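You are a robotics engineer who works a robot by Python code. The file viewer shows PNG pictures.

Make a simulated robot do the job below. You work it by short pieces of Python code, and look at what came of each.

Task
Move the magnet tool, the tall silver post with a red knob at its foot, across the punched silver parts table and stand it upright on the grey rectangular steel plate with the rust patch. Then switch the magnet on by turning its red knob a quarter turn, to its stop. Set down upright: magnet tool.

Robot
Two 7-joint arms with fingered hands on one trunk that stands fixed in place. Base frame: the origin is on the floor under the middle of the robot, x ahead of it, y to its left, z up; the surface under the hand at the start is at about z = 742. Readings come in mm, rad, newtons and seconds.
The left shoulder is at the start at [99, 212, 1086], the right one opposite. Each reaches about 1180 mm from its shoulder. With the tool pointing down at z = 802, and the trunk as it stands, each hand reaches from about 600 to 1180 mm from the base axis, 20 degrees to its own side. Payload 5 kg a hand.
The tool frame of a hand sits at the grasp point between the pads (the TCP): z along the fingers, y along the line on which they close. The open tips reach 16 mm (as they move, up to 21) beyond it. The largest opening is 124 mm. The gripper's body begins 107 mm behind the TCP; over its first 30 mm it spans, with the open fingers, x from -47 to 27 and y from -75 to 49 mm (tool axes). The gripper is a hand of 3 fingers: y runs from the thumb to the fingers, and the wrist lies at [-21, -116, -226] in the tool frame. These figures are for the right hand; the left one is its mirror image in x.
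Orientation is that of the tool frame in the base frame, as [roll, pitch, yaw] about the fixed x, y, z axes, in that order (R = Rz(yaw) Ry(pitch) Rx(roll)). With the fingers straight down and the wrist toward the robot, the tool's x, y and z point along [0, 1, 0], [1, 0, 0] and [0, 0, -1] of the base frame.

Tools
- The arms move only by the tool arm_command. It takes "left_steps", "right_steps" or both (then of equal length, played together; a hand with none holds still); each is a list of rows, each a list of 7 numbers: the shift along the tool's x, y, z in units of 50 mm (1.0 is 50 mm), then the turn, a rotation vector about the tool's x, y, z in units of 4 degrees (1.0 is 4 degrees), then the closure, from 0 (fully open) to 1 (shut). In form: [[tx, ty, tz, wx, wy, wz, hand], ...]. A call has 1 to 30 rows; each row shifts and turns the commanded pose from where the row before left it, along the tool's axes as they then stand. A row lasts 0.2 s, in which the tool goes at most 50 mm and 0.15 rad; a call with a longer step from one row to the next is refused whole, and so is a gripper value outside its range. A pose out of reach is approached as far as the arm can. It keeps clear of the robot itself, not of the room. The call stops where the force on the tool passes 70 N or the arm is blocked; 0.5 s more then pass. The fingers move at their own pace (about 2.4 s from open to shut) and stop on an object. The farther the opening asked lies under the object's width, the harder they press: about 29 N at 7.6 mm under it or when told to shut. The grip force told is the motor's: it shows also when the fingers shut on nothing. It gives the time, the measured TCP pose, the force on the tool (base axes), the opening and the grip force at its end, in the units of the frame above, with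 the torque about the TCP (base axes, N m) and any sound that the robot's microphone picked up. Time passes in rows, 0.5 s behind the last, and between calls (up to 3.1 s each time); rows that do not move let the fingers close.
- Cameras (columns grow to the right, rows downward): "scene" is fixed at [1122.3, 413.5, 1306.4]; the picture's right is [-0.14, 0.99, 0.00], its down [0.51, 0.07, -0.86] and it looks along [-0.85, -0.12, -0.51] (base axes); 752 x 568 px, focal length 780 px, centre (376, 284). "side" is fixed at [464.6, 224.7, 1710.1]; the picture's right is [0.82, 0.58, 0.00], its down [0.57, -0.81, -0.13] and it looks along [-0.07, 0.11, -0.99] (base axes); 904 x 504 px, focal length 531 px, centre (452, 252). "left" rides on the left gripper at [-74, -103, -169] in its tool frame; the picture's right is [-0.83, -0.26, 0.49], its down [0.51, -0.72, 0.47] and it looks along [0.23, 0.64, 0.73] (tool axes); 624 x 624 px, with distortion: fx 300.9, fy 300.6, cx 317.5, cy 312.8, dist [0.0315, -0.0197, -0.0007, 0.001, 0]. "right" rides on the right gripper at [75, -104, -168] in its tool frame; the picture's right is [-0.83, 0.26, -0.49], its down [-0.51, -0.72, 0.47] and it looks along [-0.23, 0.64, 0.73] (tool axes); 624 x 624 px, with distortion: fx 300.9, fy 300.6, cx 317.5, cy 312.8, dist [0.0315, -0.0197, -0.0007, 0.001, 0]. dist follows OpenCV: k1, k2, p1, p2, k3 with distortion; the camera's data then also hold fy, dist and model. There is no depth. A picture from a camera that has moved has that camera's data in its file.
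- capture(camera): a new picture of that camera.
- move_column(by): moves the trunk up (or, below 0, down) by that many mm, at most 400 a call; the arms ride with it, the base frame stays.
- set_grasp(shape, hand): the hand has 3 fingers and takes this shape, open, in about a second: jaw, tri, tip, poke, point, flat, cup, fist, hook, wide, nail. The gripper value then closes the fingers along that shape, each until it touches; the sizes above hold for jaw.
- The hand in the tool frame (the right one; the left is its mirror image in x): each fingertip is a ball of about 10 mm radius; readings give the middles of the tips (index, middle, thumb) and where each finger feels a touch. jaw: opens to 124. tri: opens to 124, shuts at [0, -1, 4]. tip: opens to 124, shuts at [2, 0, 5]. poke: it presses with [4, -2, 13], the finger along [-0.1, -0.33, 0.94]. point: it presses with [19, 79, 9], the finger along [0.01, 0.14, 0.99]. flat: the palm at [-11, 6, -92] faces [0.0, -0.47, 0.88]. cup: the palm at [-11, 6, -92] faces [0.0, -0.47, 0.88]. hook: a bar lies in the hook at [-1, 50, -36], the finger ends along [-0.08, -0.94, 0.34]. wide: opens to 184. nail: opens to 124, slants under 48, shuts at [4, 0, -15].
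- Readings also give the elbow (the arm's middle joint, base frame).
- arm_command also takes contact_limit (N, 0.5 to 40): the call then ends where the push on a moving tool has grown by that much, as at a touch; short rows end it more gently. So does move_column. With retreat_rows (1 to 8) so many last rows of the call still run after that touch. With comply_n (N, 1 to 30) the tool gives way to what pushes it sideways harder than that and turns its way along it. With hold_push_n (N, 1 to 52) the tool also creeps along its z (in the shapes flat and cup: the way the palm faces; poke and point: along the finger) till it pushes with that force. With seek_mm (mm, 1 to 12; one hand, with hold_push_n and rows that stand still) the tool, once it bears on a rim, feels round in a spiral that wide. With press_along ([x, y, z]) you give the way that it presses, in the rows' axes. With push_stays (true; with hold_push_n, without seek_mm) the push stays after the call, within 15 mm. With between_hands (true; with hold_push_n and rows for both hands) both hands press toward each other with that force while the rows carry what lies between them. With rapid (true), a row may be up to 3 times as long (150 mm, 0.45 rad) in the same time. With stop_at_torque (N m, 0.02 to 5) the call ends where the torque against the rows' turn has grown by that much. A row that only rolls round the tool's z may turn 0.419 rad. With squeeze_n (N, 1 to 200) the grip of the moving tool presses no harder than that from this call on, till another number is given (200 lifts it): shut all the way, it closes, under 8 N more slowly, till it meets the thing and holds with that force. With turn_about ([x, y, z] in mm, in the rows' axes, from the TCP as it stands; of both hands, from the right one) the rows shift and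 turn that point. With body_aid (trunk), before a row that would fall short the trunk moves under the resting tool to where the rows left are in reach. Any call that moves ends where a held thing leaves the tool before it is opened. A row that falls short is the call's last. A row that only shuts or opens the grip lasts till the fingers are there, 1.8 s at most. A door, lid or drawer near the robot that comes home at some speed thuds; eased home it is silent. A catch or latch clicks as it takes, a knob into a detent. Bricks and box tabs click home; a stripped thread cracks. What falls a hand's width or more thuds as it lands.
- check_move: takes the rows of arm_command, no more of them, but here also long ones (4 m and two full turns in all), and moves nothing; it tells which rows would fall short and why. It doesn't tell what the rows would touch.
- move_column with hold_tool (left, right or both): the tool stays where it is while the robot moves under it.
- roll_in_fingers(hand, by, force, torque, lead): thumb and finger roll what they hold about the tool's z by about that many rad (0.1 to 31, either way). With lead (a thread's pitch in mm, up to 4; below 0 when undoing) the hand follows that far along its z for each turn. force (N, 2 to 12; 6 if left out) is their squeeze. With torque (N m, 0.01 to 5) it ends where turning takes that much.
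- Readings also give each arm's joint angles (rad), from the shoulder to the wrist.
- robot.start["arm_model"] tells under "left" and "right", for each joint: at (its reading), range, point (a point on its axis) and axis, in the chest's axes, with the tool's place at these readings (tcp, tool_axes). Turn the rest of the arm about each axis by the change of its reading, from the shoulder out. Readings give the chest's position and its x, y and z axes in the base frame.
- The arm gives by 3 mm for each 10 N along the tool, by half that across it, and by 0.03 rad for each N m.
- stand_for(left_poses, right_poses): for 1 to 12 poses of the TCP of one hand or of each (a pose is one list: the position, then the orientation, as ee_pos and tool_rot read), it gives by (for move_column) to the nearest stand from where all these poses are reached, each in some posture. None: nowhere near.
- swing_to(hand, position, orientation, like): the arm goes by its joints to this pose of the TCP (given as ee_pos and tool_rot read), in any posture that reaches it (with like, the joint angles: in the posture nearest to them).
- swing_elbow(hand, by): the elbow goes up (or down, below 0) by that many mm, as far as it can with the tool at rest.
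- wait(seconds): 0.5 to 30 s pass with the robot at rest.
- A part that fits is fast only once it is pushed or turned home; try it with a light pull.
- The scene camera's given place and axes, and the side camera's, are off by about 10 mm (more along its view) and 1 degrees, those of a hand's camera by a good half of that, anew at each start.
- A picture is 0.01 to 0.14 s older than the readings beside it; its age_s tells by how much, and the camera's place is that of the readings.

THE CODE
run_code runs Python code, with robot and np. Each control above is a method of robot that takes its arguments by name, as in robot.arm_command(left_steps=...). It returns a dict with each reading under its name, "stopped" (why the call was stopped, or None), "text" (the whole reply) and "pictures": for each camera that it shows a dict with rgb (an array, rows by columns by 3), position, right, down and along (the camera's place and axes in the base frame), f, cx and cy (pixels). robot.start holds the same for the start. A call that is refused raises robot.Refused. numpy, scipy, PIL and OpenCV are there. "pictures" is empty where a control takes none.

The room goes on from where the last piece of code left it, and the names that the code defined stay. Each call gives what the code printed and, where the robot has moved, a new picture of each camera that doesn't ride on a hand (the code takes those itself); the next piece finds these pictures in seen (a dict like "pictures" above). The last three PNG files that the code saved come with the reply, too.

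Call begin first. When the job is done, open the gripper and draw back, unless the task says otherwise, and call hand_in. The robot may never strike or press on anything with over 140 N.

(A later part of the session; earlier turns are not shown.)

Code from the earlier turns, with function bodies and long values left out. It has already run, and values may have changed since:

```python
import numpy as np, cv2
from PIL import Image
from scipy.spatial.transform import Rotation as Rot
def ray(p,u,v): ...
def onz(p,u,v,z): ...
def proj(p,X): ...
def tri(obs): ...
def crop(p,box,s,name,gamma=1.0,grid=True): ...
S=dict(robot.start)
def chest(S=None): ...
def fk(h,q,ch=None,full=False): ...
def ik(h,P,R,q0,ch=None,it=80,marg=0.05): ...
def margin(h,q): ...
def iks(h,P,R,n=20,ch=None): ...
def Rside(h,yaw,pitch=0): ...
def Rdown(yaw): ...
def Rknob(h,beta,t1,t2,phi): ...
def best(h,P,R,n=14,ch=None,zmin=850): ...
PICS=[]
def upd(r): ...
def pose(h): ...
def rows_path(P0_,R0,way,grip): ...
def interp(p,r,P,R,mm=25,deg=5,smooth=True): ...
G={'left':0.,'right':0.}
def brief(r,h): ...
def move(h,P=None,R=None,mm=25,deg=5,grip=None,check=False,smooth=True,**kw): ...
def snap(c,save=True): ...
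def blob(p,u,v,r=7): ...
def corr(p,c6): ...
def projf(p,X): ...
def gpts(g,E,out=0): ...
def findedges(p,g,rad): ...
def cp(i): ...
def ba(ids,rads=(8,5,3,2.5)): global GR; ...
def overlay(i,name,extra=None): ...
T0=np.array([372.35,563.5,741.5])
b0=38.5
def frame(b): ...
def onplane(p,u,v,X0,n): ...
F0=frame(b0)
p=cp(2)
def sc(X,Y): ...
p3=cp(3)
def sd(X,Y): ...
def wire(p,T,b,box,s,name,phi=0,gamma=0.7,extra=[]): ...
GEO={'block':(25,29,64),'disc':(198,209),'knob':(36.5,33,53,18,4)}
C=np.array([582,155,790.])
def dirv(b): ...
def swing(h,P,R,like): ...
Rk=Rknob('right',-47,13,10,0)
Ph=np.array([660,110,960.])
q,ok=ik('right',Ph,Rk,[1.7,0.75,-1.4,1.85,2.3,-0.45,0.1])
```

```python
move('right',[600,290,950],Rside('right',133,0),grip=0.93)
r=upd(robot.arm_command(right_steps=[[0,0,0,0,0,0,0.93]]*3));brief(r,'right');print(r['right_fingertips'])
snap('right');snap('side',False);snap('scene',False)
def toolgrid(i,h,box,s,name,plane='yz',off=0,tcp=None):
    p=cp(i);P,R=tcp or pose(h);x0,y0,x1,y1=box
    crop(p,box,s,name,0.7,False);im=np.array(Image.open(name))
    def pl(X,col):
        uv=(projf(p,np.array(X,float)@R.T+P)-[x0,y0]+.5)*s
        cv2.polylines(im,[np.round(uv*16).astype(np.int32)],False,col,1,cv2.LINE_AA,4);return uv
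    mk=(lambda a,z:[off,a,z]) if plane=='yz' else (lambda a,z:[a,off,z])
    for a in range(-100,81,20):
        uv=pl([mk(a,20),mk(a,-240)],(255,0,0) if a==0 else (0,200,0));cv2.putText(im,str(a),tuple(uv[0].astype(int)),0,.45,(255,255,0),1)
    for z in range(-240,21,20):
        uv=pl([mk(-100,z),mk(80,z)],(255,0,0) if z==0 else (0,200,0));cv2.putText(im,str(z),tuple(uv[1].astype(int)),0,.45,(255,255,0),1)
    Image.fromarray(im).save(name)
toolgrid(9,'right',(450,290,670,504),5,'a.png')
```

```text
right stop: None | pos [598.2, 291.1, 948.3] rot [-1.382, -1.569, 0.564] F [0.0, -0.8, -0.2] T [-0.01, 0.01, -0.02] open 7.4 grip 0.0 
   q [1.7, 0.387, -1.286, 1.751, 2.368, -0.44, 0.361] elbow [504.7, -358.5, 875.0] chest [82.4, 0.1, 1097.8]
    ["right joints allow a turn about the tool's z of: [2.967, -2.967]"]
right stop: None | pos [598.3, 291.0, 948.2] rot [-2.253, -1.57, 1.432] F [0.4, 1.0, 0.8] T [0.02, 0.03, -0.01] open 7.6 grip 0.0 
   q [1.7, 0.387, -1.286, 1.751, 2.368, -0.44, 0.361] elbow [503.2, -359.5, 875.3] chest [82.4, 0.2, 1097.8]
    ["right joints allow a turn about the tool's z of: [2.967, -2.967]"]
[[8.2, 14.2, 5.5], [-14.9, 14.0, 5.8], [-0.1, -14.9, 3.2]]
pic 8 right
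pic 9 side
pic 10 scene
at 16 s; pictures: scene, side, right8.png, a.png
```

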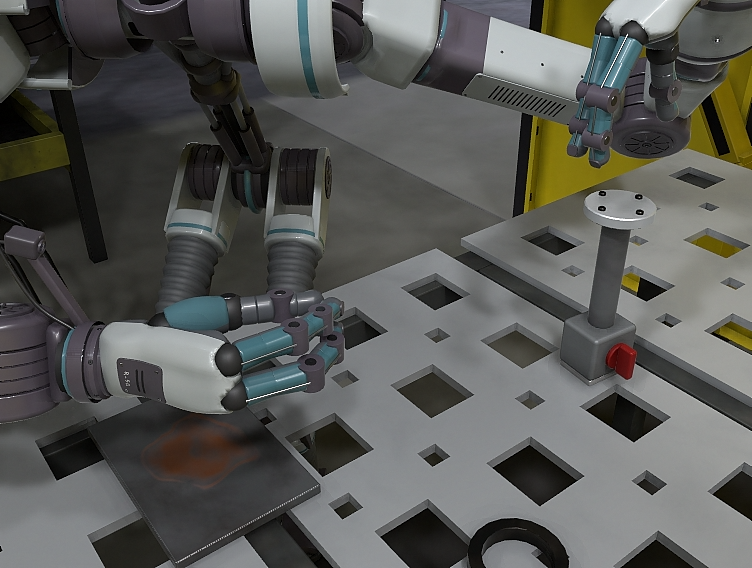

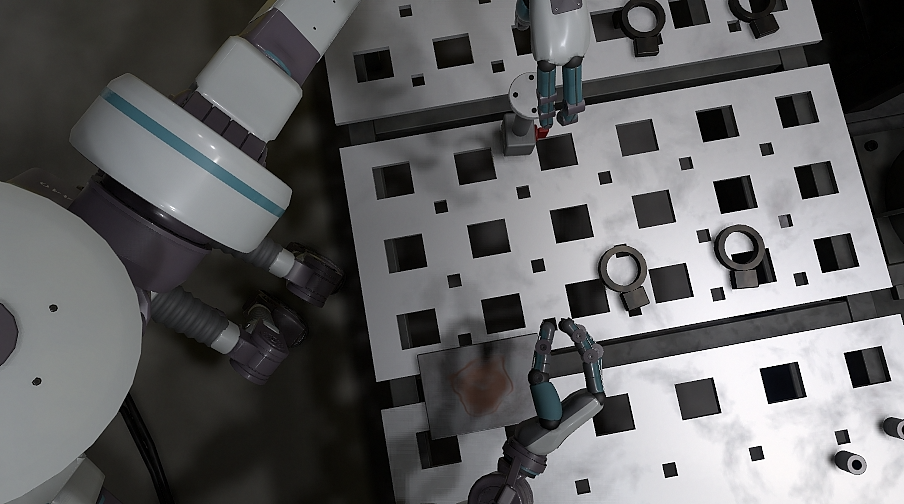

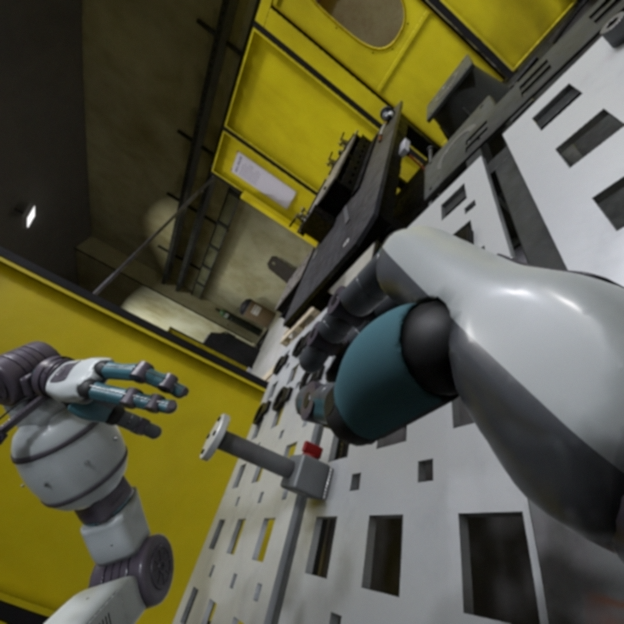

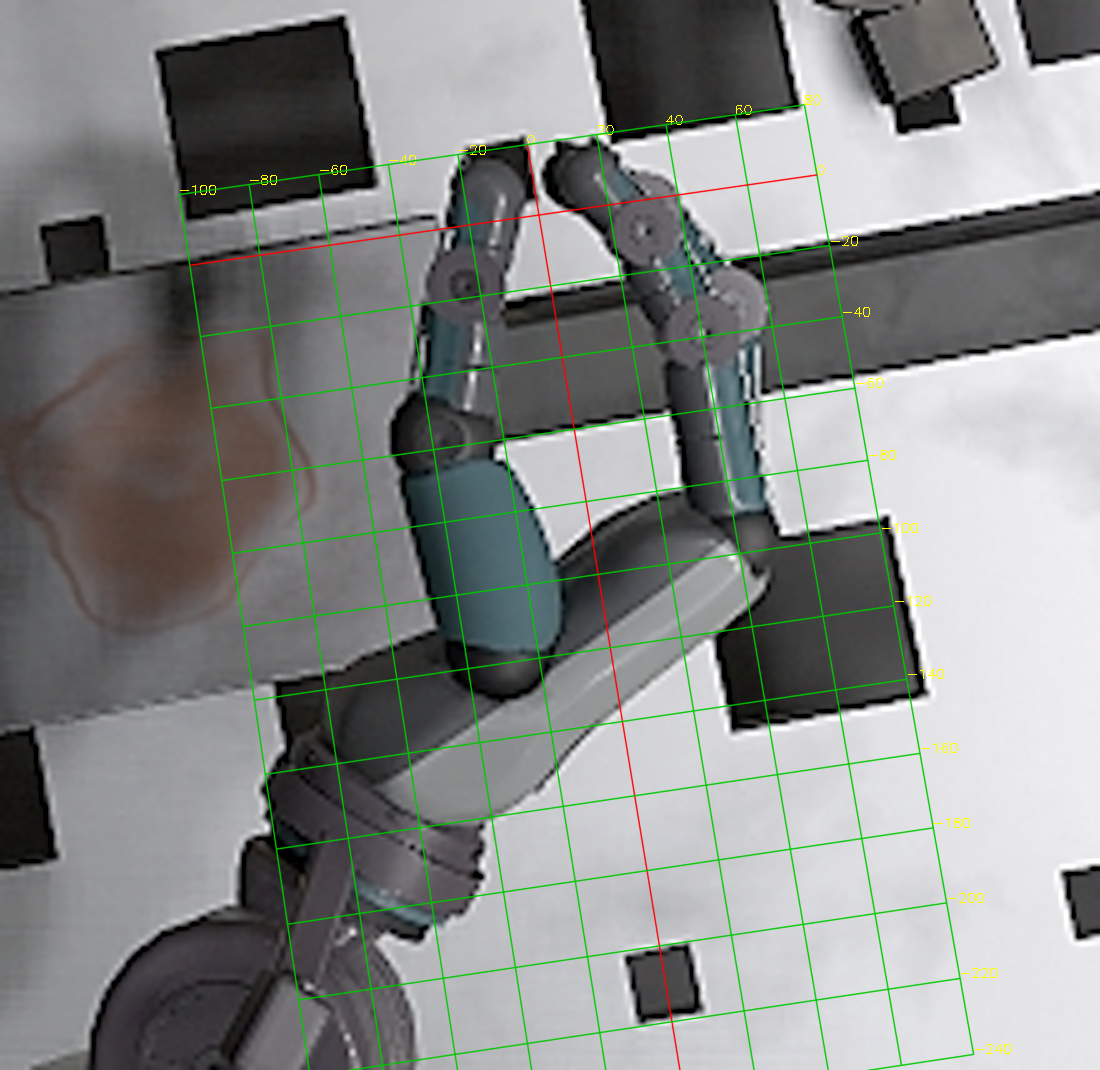

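```python
r=upd(robot.set_grasp(shape='tip',hand='right'));print(r['right_fingertips'])
for g in (0.5,0.75,0.93):
    r=upd(robot.arm_command(right_steps=[[0,0,0,0,0,0,g]]*3));print(g,r['right_opening'],r['right_fingertips'])
snap('right',False);snap('side',False);snap('scene',False)
toolgrid(12,'right',(450,290,670,504),5,'a.png')
toolgrid(13,'right',(0,230,370,450),3.5,'b.png',plane='xz',off=45)
toolgrid(10,'right',(0,230,370,450),3.5,'c.png',plane='xz',off=45)
```

```text
[[0.7, 70.8, 2.7], [-13.0, -5.7, -54.0], [0.0, -71.9, 2.5]]
0.5 60.6 [[-0.4, 40.5, 5.4], [-12.5, -4.0, -57.1], [0.1, -41.6, 3.7]]
0.75 27.8 [[1.8, 23.3, 4.9], [-12.9, -4.9, -56.0], [0.1, -26.5, 4.2]]
0.93 8.9 [[2.9, 13.6, 5.1], [-13.0, -4.7, -56.5], [0.8, -14.1, 4.4]]
pic 11 right
pic 12 side
pic 13 scene
at 23 s; pictures: scene, side, a.png, b.png, c.png
```

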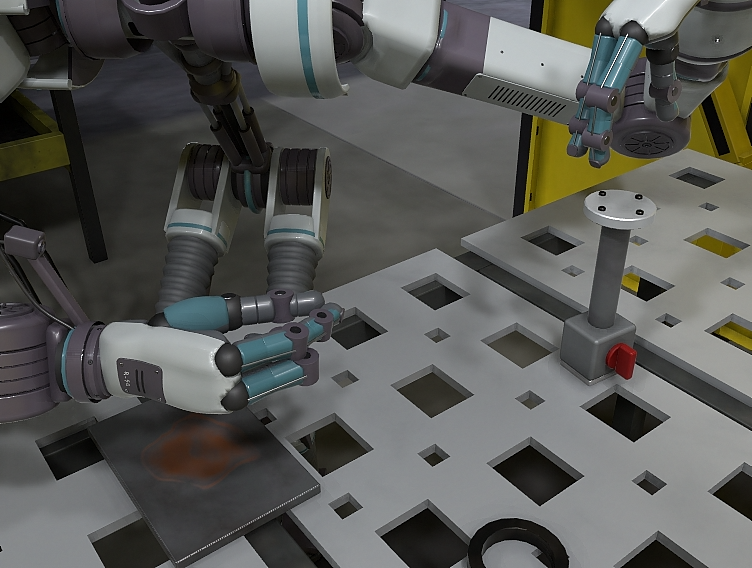

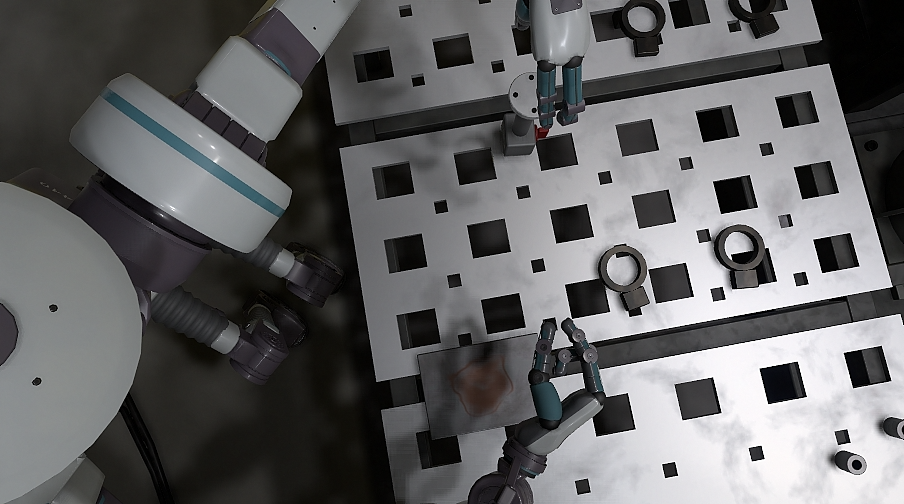

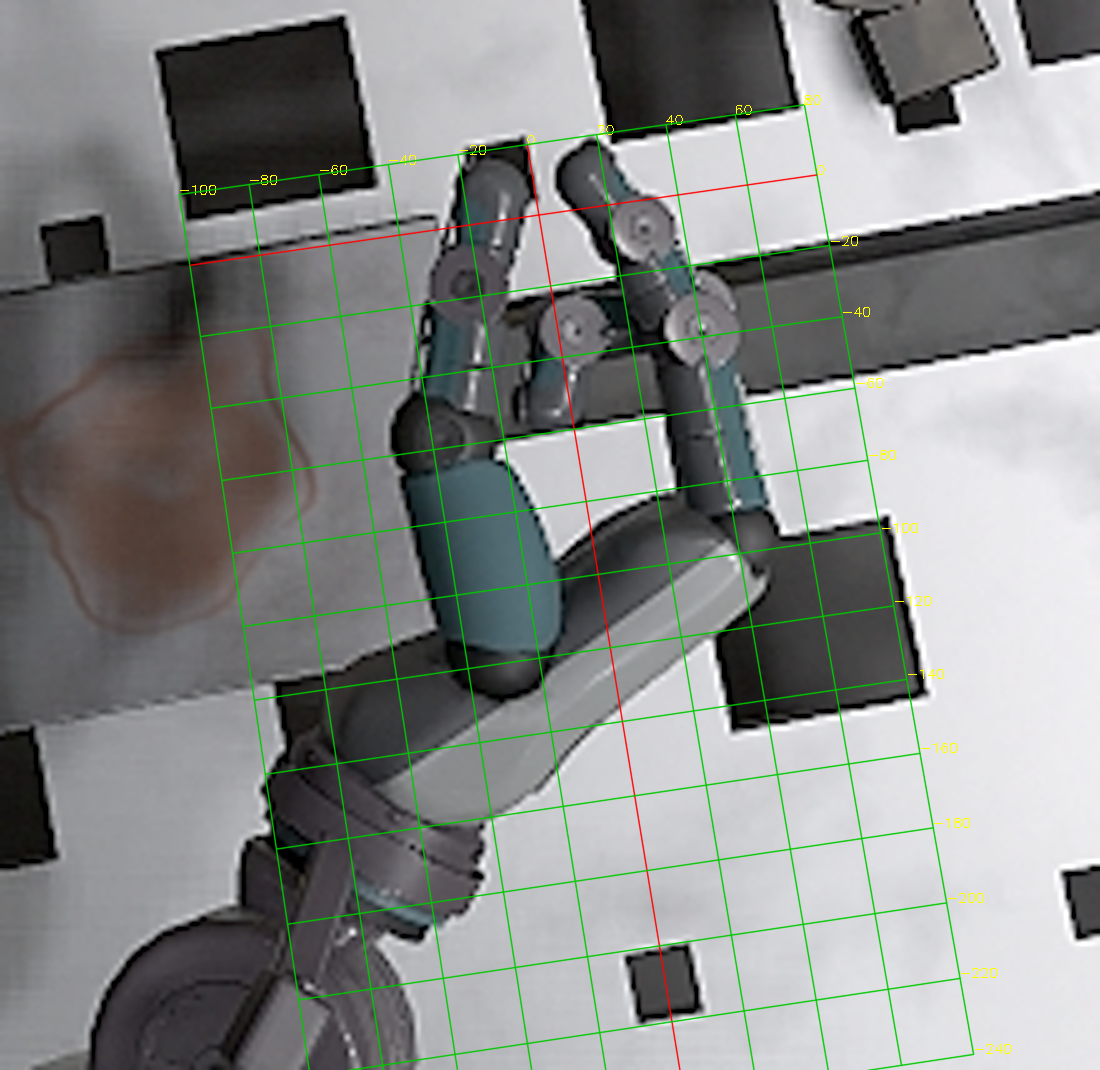

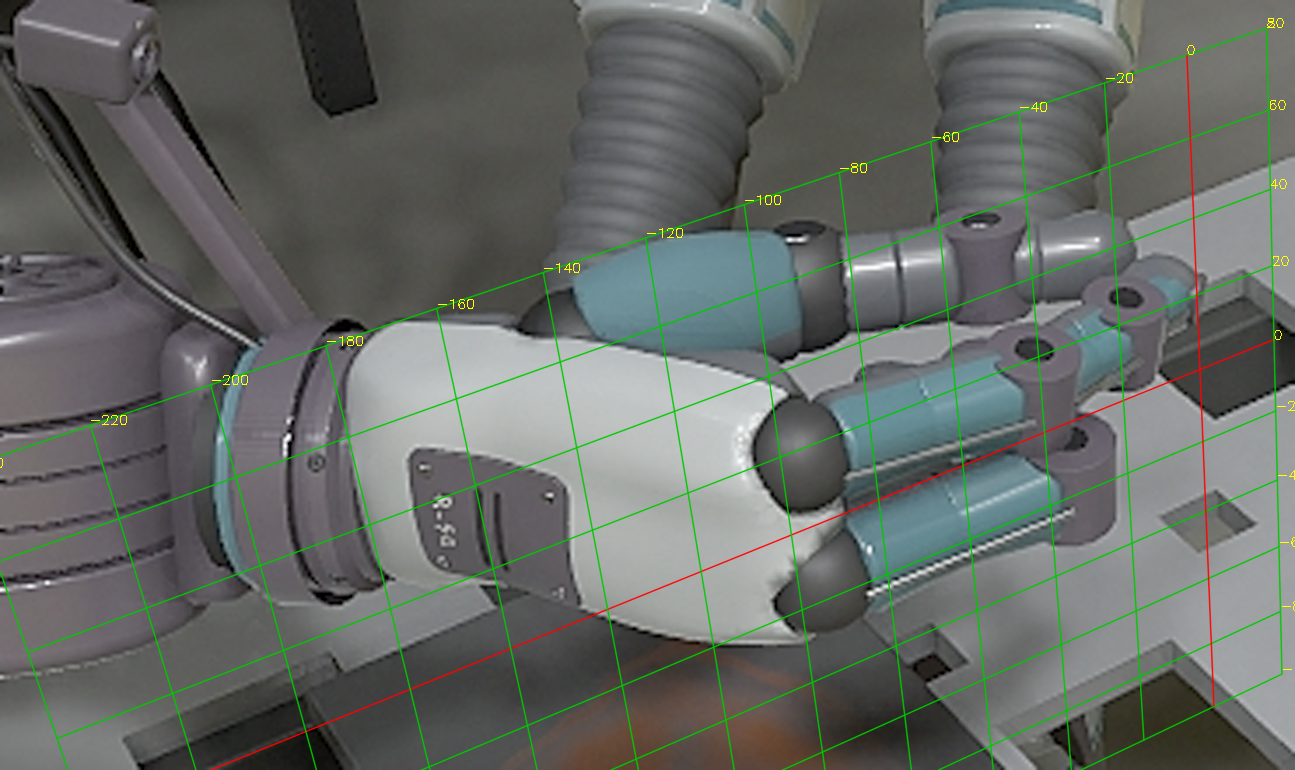

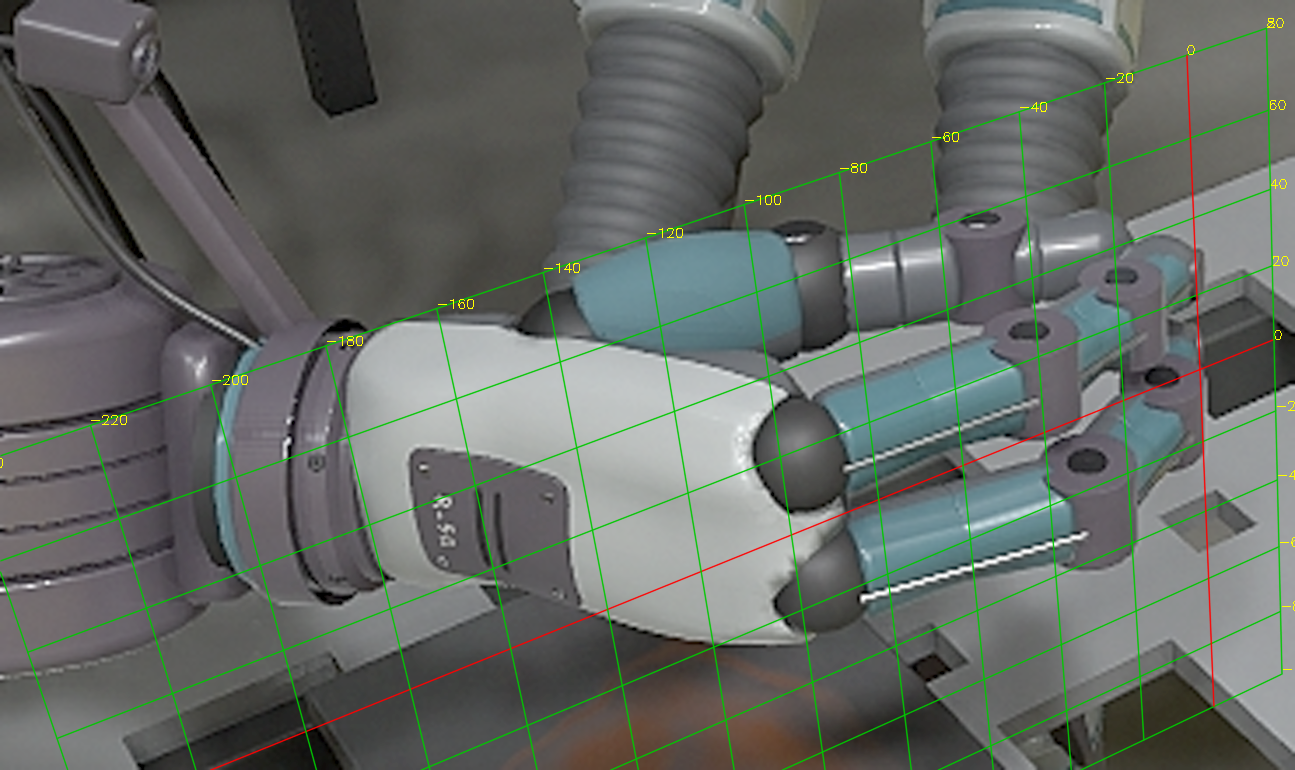

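```python
G['right']=0.7
move('right',[700,30,930],Rknob('right',-47,15,13,0));snap('right',False)
Rg=Rdown(-40)
Pg=np.array([372.35,563.5,947.5])-Rg@np.array([1.75,0.3,0])
move('left',Pg+[0,0,40],Rg,mm=15)
snap('left',False)
move('left',Pg,Rg,mm=6,contact_limit=5)
snap('left');print(Pg)
```

```text
right stop: None | pos [701.6, 30.5, 929.4] rot [2.915, -1.31, 2.32] F [0.0, 0.5, 0.2] T [0.01, -0.02, -0.01] open 35.2 grip 0.1 
   q [1.698, 0.833, -1.168, 1.806, 2.375, -0.597, 0.225] elbow [407.6, -543.5, 931.4] chest [83.6, -0.3, 1097.3]
    ["right joints allow a turn about the tool's z of: [3.142, -2.618]"]
pic 14 right
left stop: None | pos [371.6, 563.4, 986.3] rot [-3.14, 0.002, 0.867] F [-0.9, 0.6, 0.4] T [0.01, -0.02, 0.0] open 123.7 grip 0.1 
   q [0.023, 1.025, 1.356, 2.15, 1.883, -1.792, -0.449] elbow [-19.0, 638.4, 901.1] chest [83.8, -0.2, 1097.3]
    ["left joints allow a turn about the tool's z of: [1.222, -1.571]"]
pic 15 left
left stop: None | pos [370.1, 561.6, 948.1] rot [3.141, 0.002, 0.869] F [0.0, 0.6, 0.8] T [0.0, -0.01, -0.04] open 123.7 grip 0.2 
   q [-0.005, 0.962, 1.314, 2.178, 1.836, -1.752, -0.503] elbow [-36.6, 622.7, 885.2] chest [83.6, -0.2, 1097.8]
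    ["left joints allow a turn about the tool's z of: [1.571, -1.222]"]
pic 16 left
[371.   562.35 947.5 ]
at 30 s; pictures: scene, side, left16.png
```

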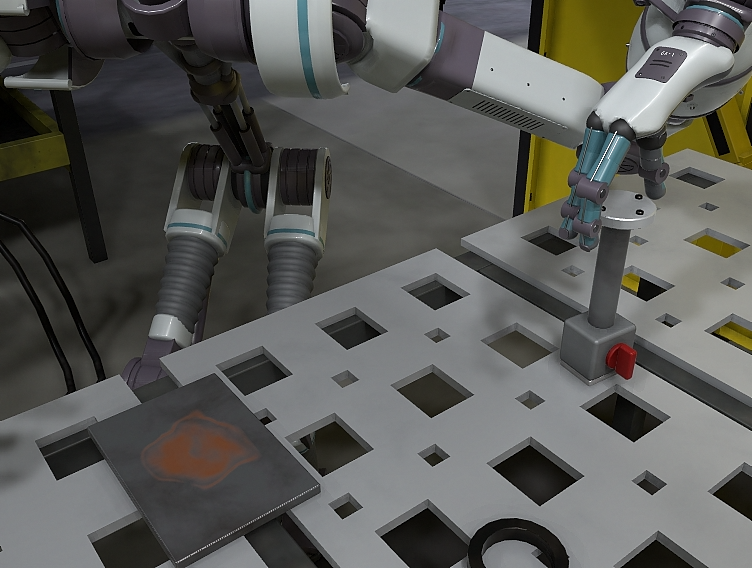

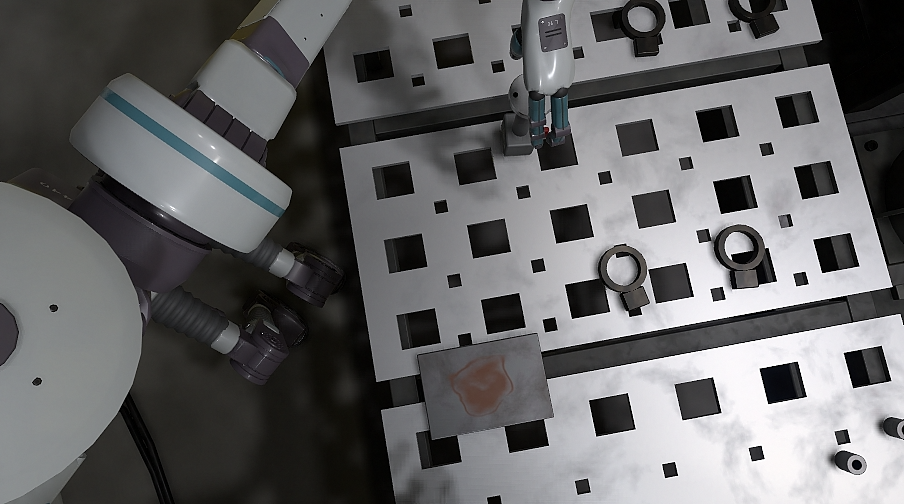

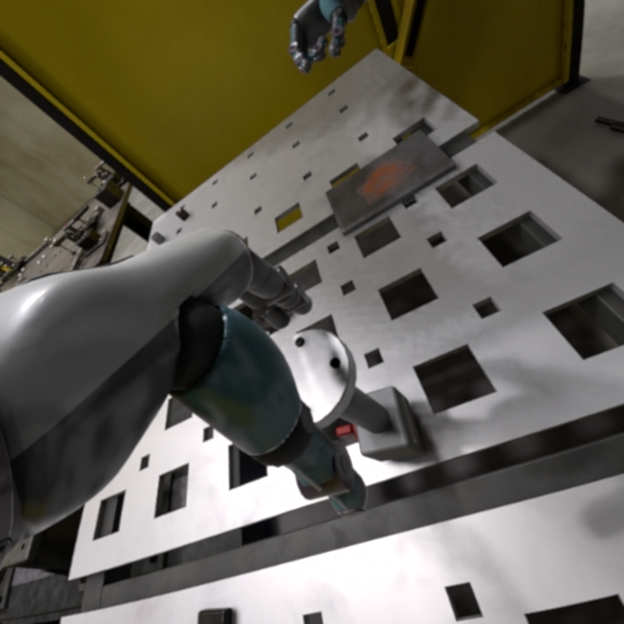

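```python
def grip(h,g,n=2,**kw):
    G[h]=g;r=upd(robot.arm_command(**{h+'_steps':[[0,0,0,0,0,0,g]]*n},**kw));brief(r,h);print('   tips',r[h+'_fingertips']);return r
move('left',Pg,Rg,grip=0)
grip('left',0.36)
snap('left',False);snap('scene',False)
def balls(h):
    P,R=pose(h);t=np.linspace(0,2*np.pi,30);out=[]
    for c in S[h+'_fingertips']:
        out.append(P+R@np.array(c))
    return out
def circ(p,c,r=10):
    d=c-p['position'];d/=np.linalg.norm(d);a=np.cross(d,[0,0,1]);a/=np.linalg.norm(a);b=np.cross(d,a);t=np.linspace(0,2*np.pi,30)
    return c+r*(np.cos(t)[:,None]*a+np.sin(t)[:,None]*b)
n=len(PICS)
p=cp(n-1);wire(p,T0,b0,(550,120,690,260),6,'a.png',extra=[circ(p,c) for c in balls('left')])
p=cp(n-2);wire(p,T0,b0,(240,270,440,490),4,'b.png',extra=[circ(p,c) for c in balls('left')])
print([ (c-T0).round(1) for c in balls('left')],[np.linalg.norm((c-T0)[:2]).round(1) for c in balls('left')])
```

```text
left stop: None | pos [370.7, 563.7, 947.3] rot [3.141, 0.001, 0.878] F [-0.2, 0.0, 0.1] T [0.02, 0.01, -0.02] open 123.7 grip 0.1 
   q [-0.005, 0.962, 1.314, 2.176, 1.831, -1.749, -0.497] elbow [-36.6, 622.7, 885.2] chest [83.6, -0.2, 1097.8]
    ["left joints allow a turn about the tool's z of: [1.571, -1.222]"]
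left stop: None | pos [370.6, 563.6, 947.3] rot [3.141, 0.001, 0.878] F [-0.4, 0.0, 0.9] T [0.03, 0.0, 0.01] open 80.7 grip 0.1 
   q [-0.005, 0.962, 1.314, 2.176, 1.831, -1.749, -0.497] elbow [-36.6, 622.7, 885.2] chest [83.6, -0.2, 1097.8]
    ["left joints allow a turn about the tool's z of: [1.571, -1.222]"]
   tips [[-7.9, 49.8, 4.6], [15.1, 49.8, 5.6], [0.7, -50.2, 4.2]]
pic 17 left
pic 18 scene
[array([ 31.5, -37.8, 201.2]), array([ 46.2, -20.1, 200.2]), array([-39.9,  32.7, 201.6])] [np.float64(49.2), np.float64(50.4), np.float64(51.6)]
at 32 s; pictures: scene, side, a.png, b.png
```

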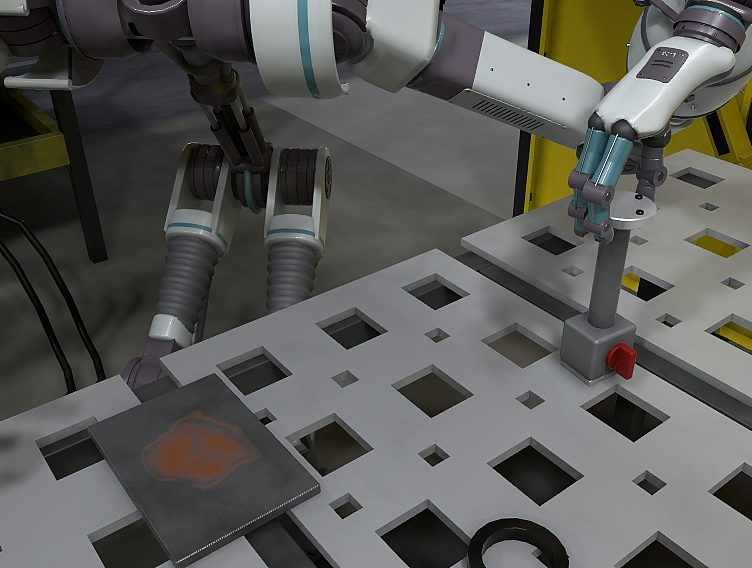

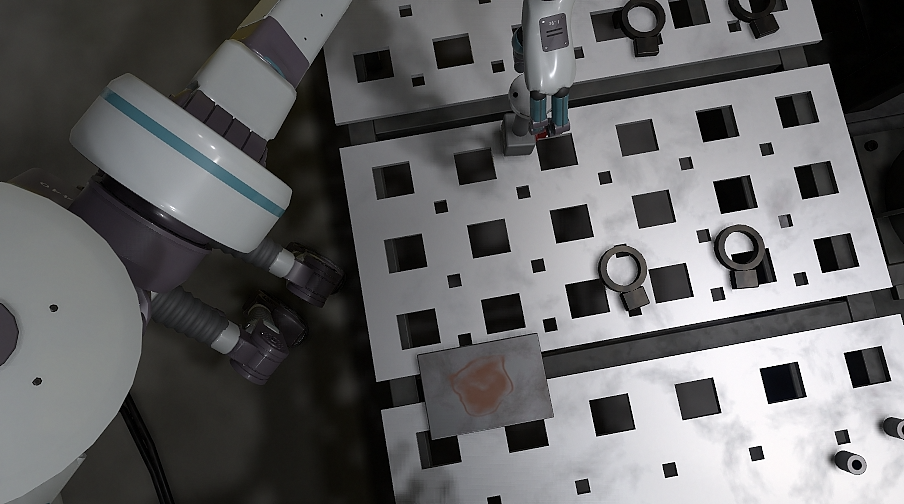

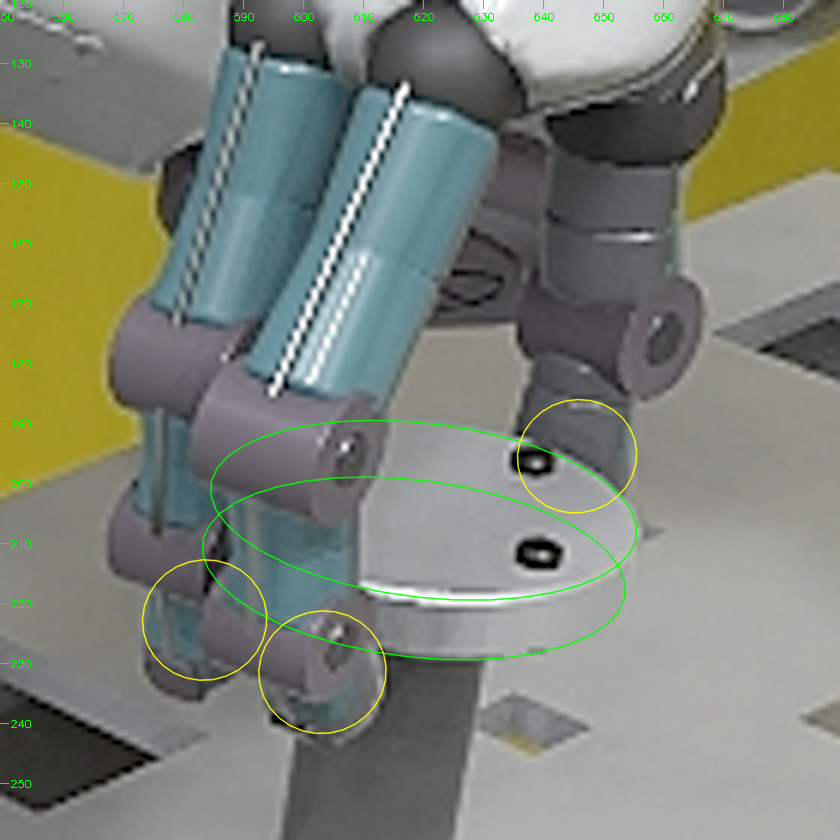

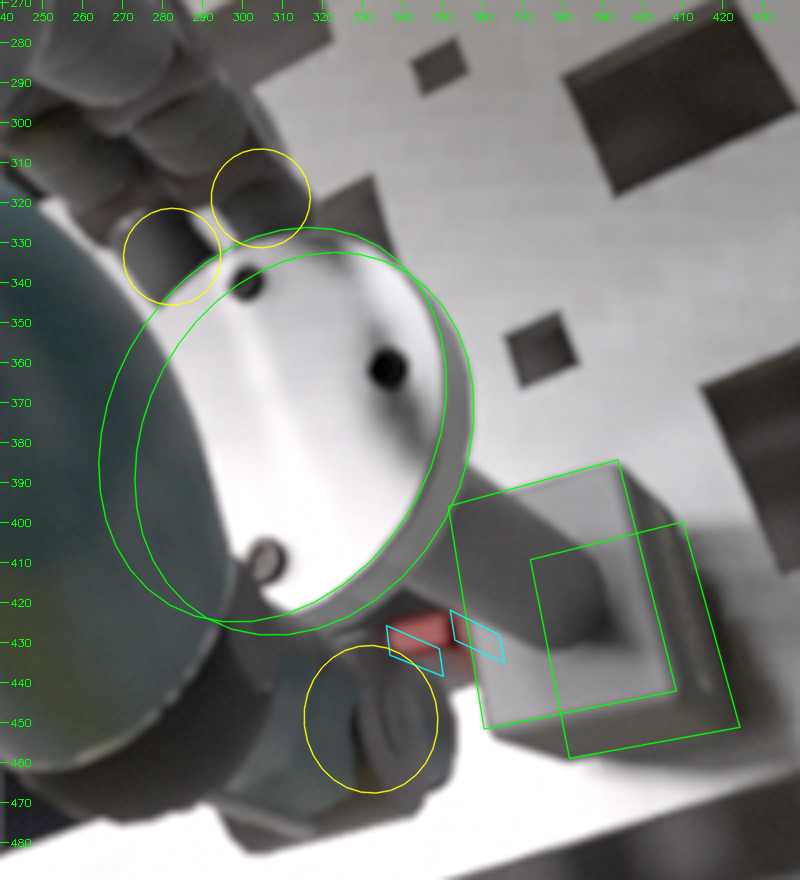

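```python
r=upd(robot.arm_command(left_steps=[[0,0.8/50,0,0,0,0,0.36]]));brief(r,'left')
grip('left',1.0,n=3,squeeze_n=3)
grip('left',1.0,n=3,squeeze_n=200)
r=upd(robot.wait(seconds=1));brief(r,'left')
snap('left',False);snap('scene',False);n=len(PICS)
p=cp(n-1);wire(p,T0,b0,(540,150,690,400),4,'a.png',extra=[circ(p,c) for c in balls('left')])
p=cp(n-2);wire(p,T0,b0,(240,270,440,490),4,'b.png',extra=[circ(p,c) for c in balls('left')])
```

```text
left stop: None | pos [371.7, 562.8, 947.3] rot [3.141, 0.001, 0.878] F [-0.1, 1.0, 0.6] T [-0.04, -0.02, 0.01] open 80.7 grip 0.0 
   q [-0.005, 0.963, 1.312, 2.176, 1.831, -1.747, -0.496] elbow [-38.9, 623.2, 883.8] chest [83.6, -0.2, 1097.8]
    ["left joints allow a turn about the tool's z of: [1.571, -1.222]"]
left stop: None | pos [371.8, 562.6, 947.4] rot [3.141, 0.001, 0.878] F [1.3, -1.1, 0.3] T [0.04, 0.02, -0.01] open 67.0 grip 3.3 
   q [-0.005, 0.963, 1.312, 2.176, 1.831, -1.747, -0.496] elbow [-38.9, 623.2, 883.8] chest [83.6, -0.3, 1097.8]
    ['left_touch: [[-5.7, 36.4, 4.0], [13.0, 35.1, 4.3], [-0.2, -34.3, 3.9]]', "left joints allow a turn about the tool's z of: [1.571, -1.222]"]
   tips [[-8.0, 44.2, 5.0], [15.0, 42.8, 5.3], [0.2, -43.5, 4.0]]
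left stop: None | pos [371.7, 562.7, 947.1] rot [-3.141, 0.001, 0.876] F [1.0, 0.4, 0.4] T [0.01, 0.02, -0.07] open 59.8 grip 29.2 
   q [-0.005, 0.963, 1.312, 2.178, 1.829, -1.747, -0.496] elbow [-38.9, 623.2, 883.8] chest [83.6, -0.2, 1097.8]
    ['left_touch: [[-5.4, 36.1, 4.7], [13.3, 35.1, 5.1], [0.2, -33.8, 3.3]]', "left joints allow a turn about the tool's z of: [1.571, -1.222]"]
   tips [[-9.6, 41.2, 5.3], [15.4, 41.4, 5.1], [-0.1, -42.3, 3.3]]
left stop: None | pos [371.7, 562.7, 947.1] rot [-3.141, 0.001, 0.876] F [0.8, -0.7, 1.2] T [0.0, 0.01, -0.07] open 59.7 grip 28.6 
   q [-0.005, 0.963, 1.312, 2.176, 1.831, -1.747, -0.496] elbow [-38.9, 623.2, 883.8] chest [83.6, -0.2, 1097.8]
    ['left_touch: [[-6.2, 36.0, 4.4], [13.4, 34.6, 5.5], [0.0, -34.5, 4.1]]']
pic 19 left
pic 20 scene
at 36 s; pictures: scene, side, a.png, b.png
```

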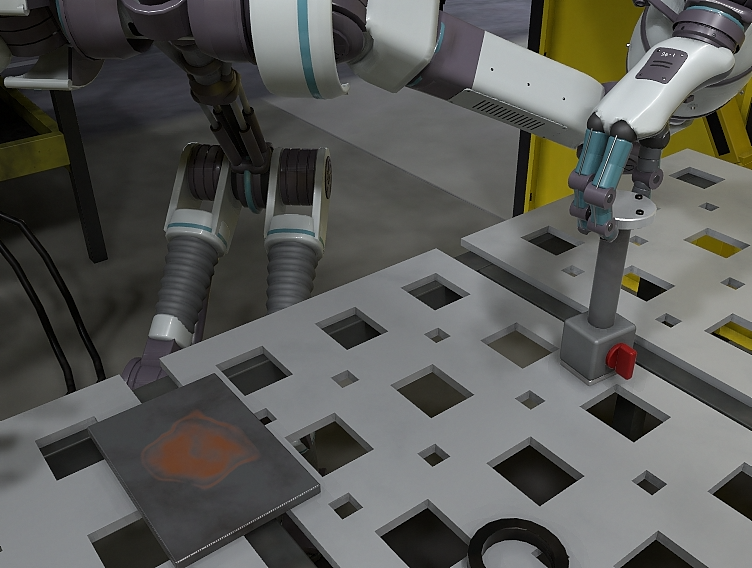

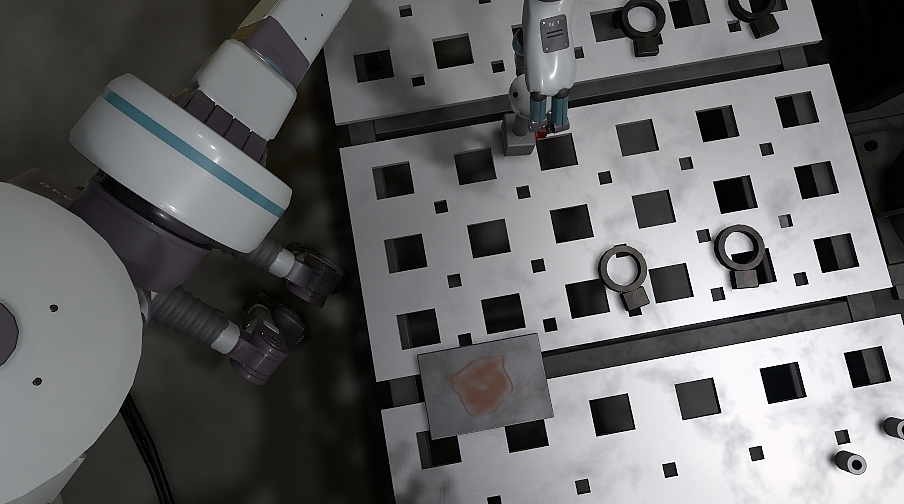

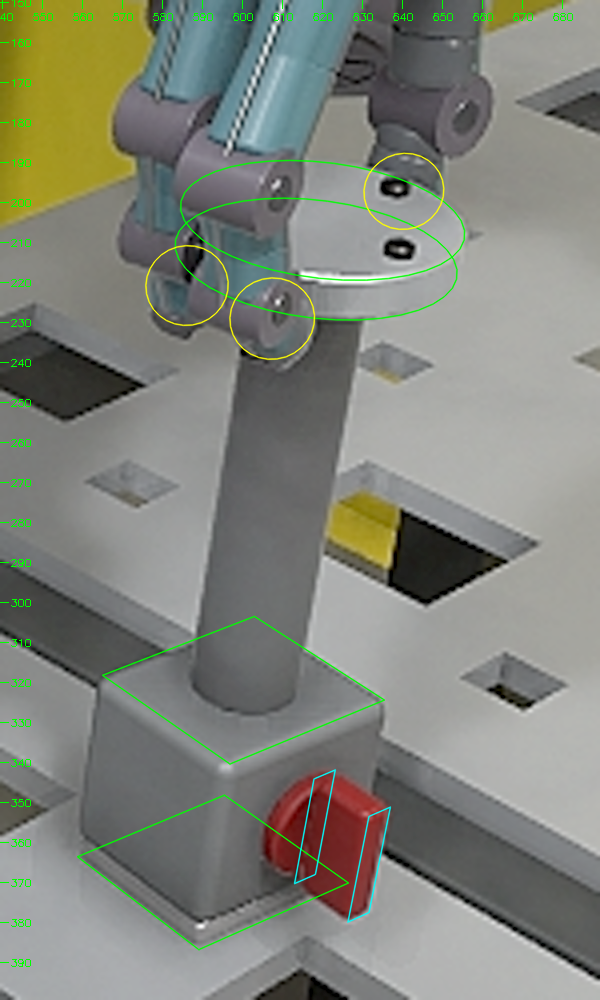

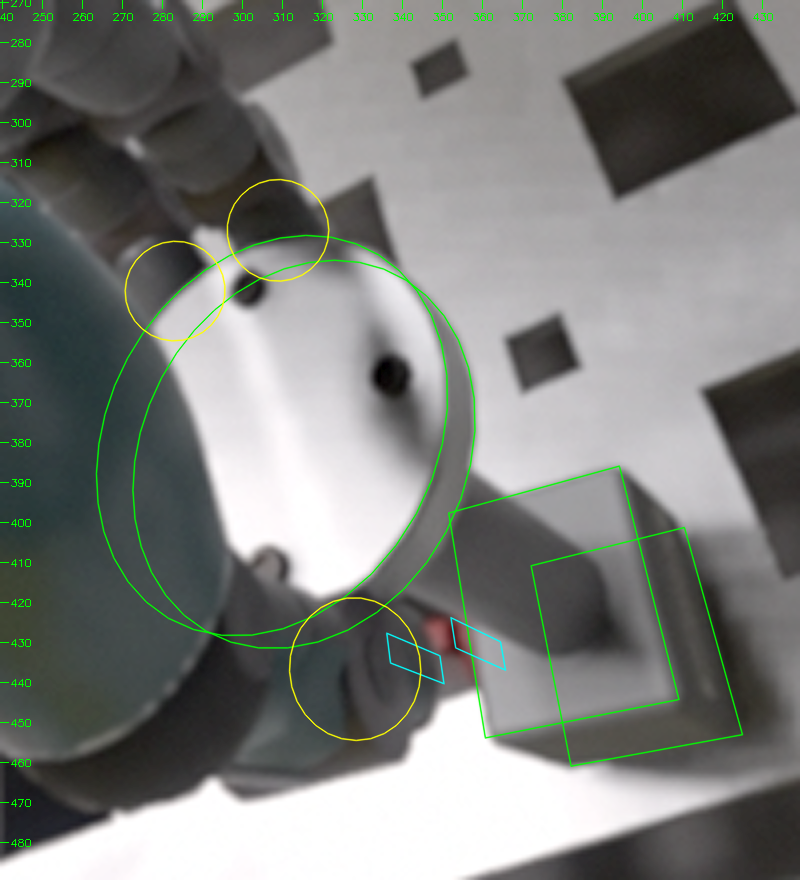

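```python
Pgr,Rgr=pose('left')
REL=(Rgr.T@(T0-Pgr),Rgr.T@frame(b0))
def held():
    P,R=pose('left');F=R@REL[1];return P+R@REL[0],np.degrees(np.arctan2(F[1,0],F[0,0]))
r=upd(robot.arm_command(left_steps=[[0,0,-1/50,0,0,0,1]]*9));brief(r,'left')
r=upd(robot.wait(seconds=1.5));brief(r,'left')
snap('left',False);snap('scene',False);n=len(PICS)
print(held())
print([blob(PICS[i],337,363,r=8) for i in (19,n-2)])
p=cp(n-1);wire(p,*held(),(540,150,690,400),4,'a.png')
p=cp(n-2);wire(p,*held(),(240,270,440,490),4,'b.png')
```

```text
left stop: None | pos [372.2, 564.9, 950.8] rot [-3.141, 0.003, 0.876] F [-0.5, 0.3, -20.7] T [-0.01, 0.03, 0.04] open 58.5 grip 29.2 
   q [-0.003, 0.969, 1.318, 2.175, 1.836, -1.752, -0.49] elbow [-37.9, 626.5, 886.1] chest [83.1, 0.2, 1098.1]
    ['left_touch: [[-5.8, 34.5, 5.4], [13.1, 33.5, 4.4], [-0.2, -35.3, 3.9]]', "left joints allow a turn about the tool's z of: [1.396, -1.222]"]
left stop: None | pos [372.5, 564.8, 950.8] rot [3.141, 0.003, 0.878] F [-0.2, -0.3, -21.0] T [0.0, 0.02, -0.02] open 58.5 grip 29.5 
   q [-0.003, 0.969, 1.318, 2.175, 1.836, -1.752, -0.49] elbow [-37.9, 626.5, 886.1] chest [83.2, 0.2, 1098.1]
    ['left_touch: [[-5.8, 34.6, 5.1], [12.9, 33.8, 4.8], [-0.5, -34.6, 4.0]]']
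pic 21 left
pic 22 scene
(array([373.07, 565.13, 745.2 ]), np.float64(38.61465029740717))
[(np.float64(337.51223783315976), np.float64(364.6796797879677)), (np.float64(338.61264694830646), np.float64(365.28793816093196))]
at 40 s; pictures: scene, side, a.png, b.png
```

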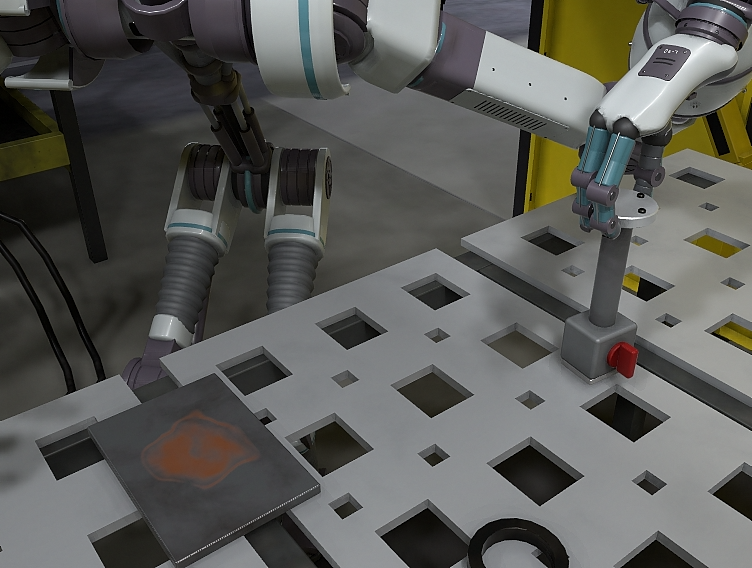

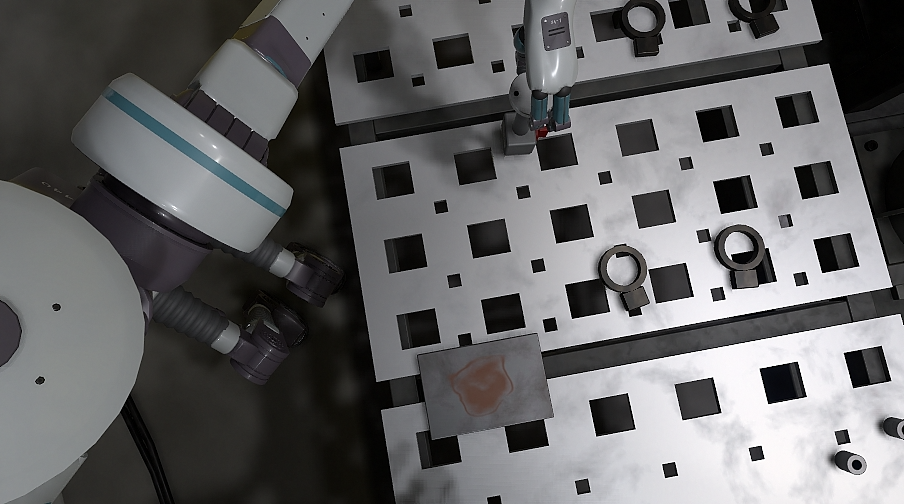

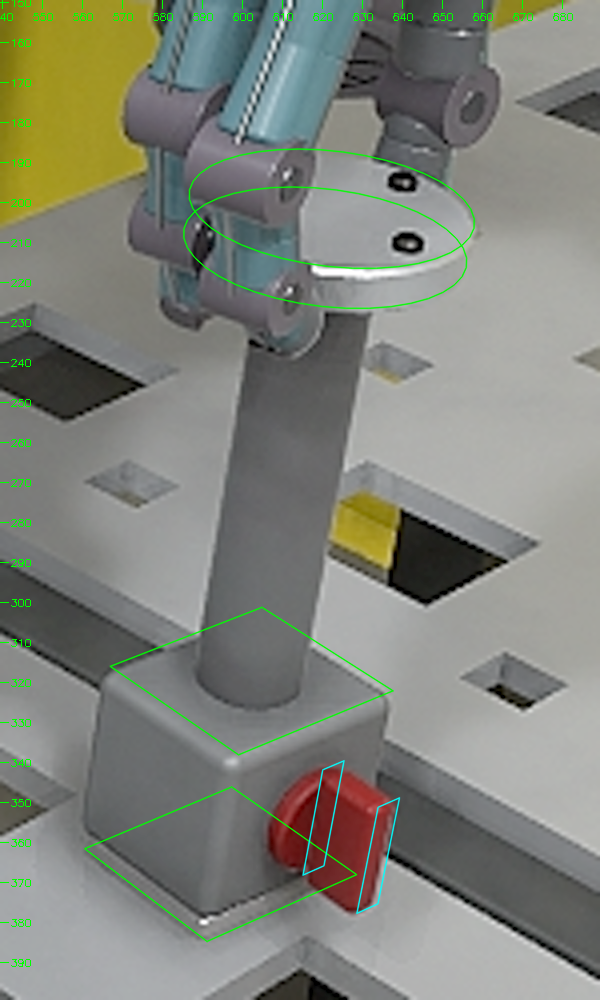

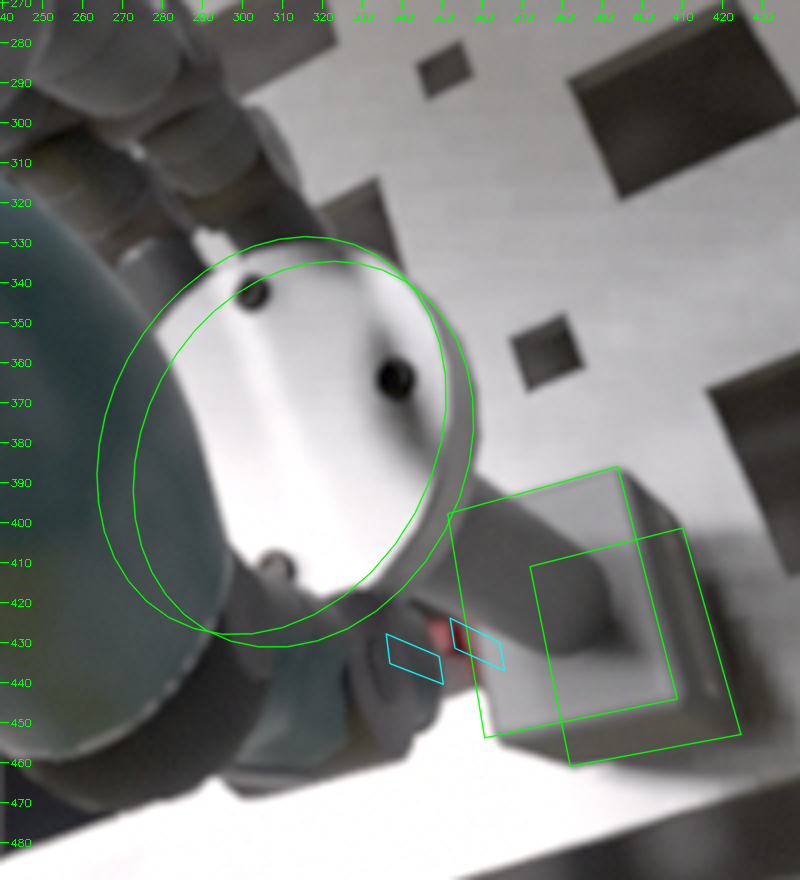

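```python
r=upd(robot.arm_command(left_steps=[[0,0,-1/50,0,0,0,1]]*4));brief(r,'left')
ids=[]
for k in range(3):
    snap('left',False);ids.append(len(PICS)-1)
    if k<2:r=upd(robot.wait(seconds=8));brief(r,'left')
def cen(i,u,v):
    g=PICS[i]['rgb'].astype(float).mean(2)
    for _ in range(4):
        yy,xx=np.mgrid[int(v)-8:int(v)+9,int(u)-8:int(u)+9];w=g[yy,xx];ww=np.clip(60-w,0,30)*((xx-u)**2+(yy-v)**2<40)
        u,v=(ww*xx).sum()/ww.sum(),(ww*yy).sum()/ww.sum()
    return round(u,2),round(v,2)
print([cen(i,338,364) for i in [19,21]+ids])
snap('scene',False)
wire(cp(len(PICS)-1),*held(),(540,150,690,400),4,'a.png')
```

```text
left stop: None | pos [372.7, 563.2, 959.8] rot [3.141, 0.003, 0.876] F [-0.2, 0.3, -17.3] T [0.03, 0.07, -0.02] open 58.4 grip 28.7 
   q [0.002, 0.983, 1.328, 2.173, 1.847, -1.759, -0.476] elbow [-34.8, 628.1, 892.7] chest [83.2, 0.4, 1098.1]
    ['left_touch: [[-6.1, 35.5, 5.1], [12.7, 33.8, 5.3], [-0.5, -34.2, 4.1]]', "left joints allow a turn about the tool's z of: [1.396, -1.222]"]
pic 23 left
left stop: None | pos [372.6, 562.9, 960.2] rot [-3.141, 0.003, 0.876] F [-0.4, -0.5, -20.4] T [0.03, 0.06, 0.0] open 58.4 grip 28.9 
   q [0.002, 0.984, 1.328, 2.171, 1.847, -1.759, -0.475] elbow [-31.8, 626.3, 890.8] chest [83.2, 0.2, 1098.1]
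    ['left_touch: [[-6.4, 35.8, 4.5], [12.6, 33.8, 5.5], [-0.4, -35.1, 3.9]]']
pic 24 left
left stop: None | pos [372.6, 562.9, 960.2] rot [-3.141, 0.003, 0.878] F [0.0, 1.2, -20.3] T [0.0, 0.03, -0.01] open 58.4 grip 29.4 
   q [0.002, 0.984, 1.328, 2.171, 1.847, -1.759, -0.475] elbow [-31.8, 626.3, 890.8] chest [83.2, 0.2, 1098.1]
    ['left_touch: [[-6.2, 35.7, 5.1], [12.8, 34.9, 5.8], [0.3, -35.0, 4.5]]']
pic 25 left
[(np.float64(337.31), np.float64(364.12)), (np.float64(338.47), np.float64(364.86)), (np.float64(338.59), np.float64(364.96)), (np.float64(338.52), np.float64(364.87)), (np.float64(338.5), np.float64(364.87))]
pic 26 scene
at 57 s; pictures: scene, side, a.png
```

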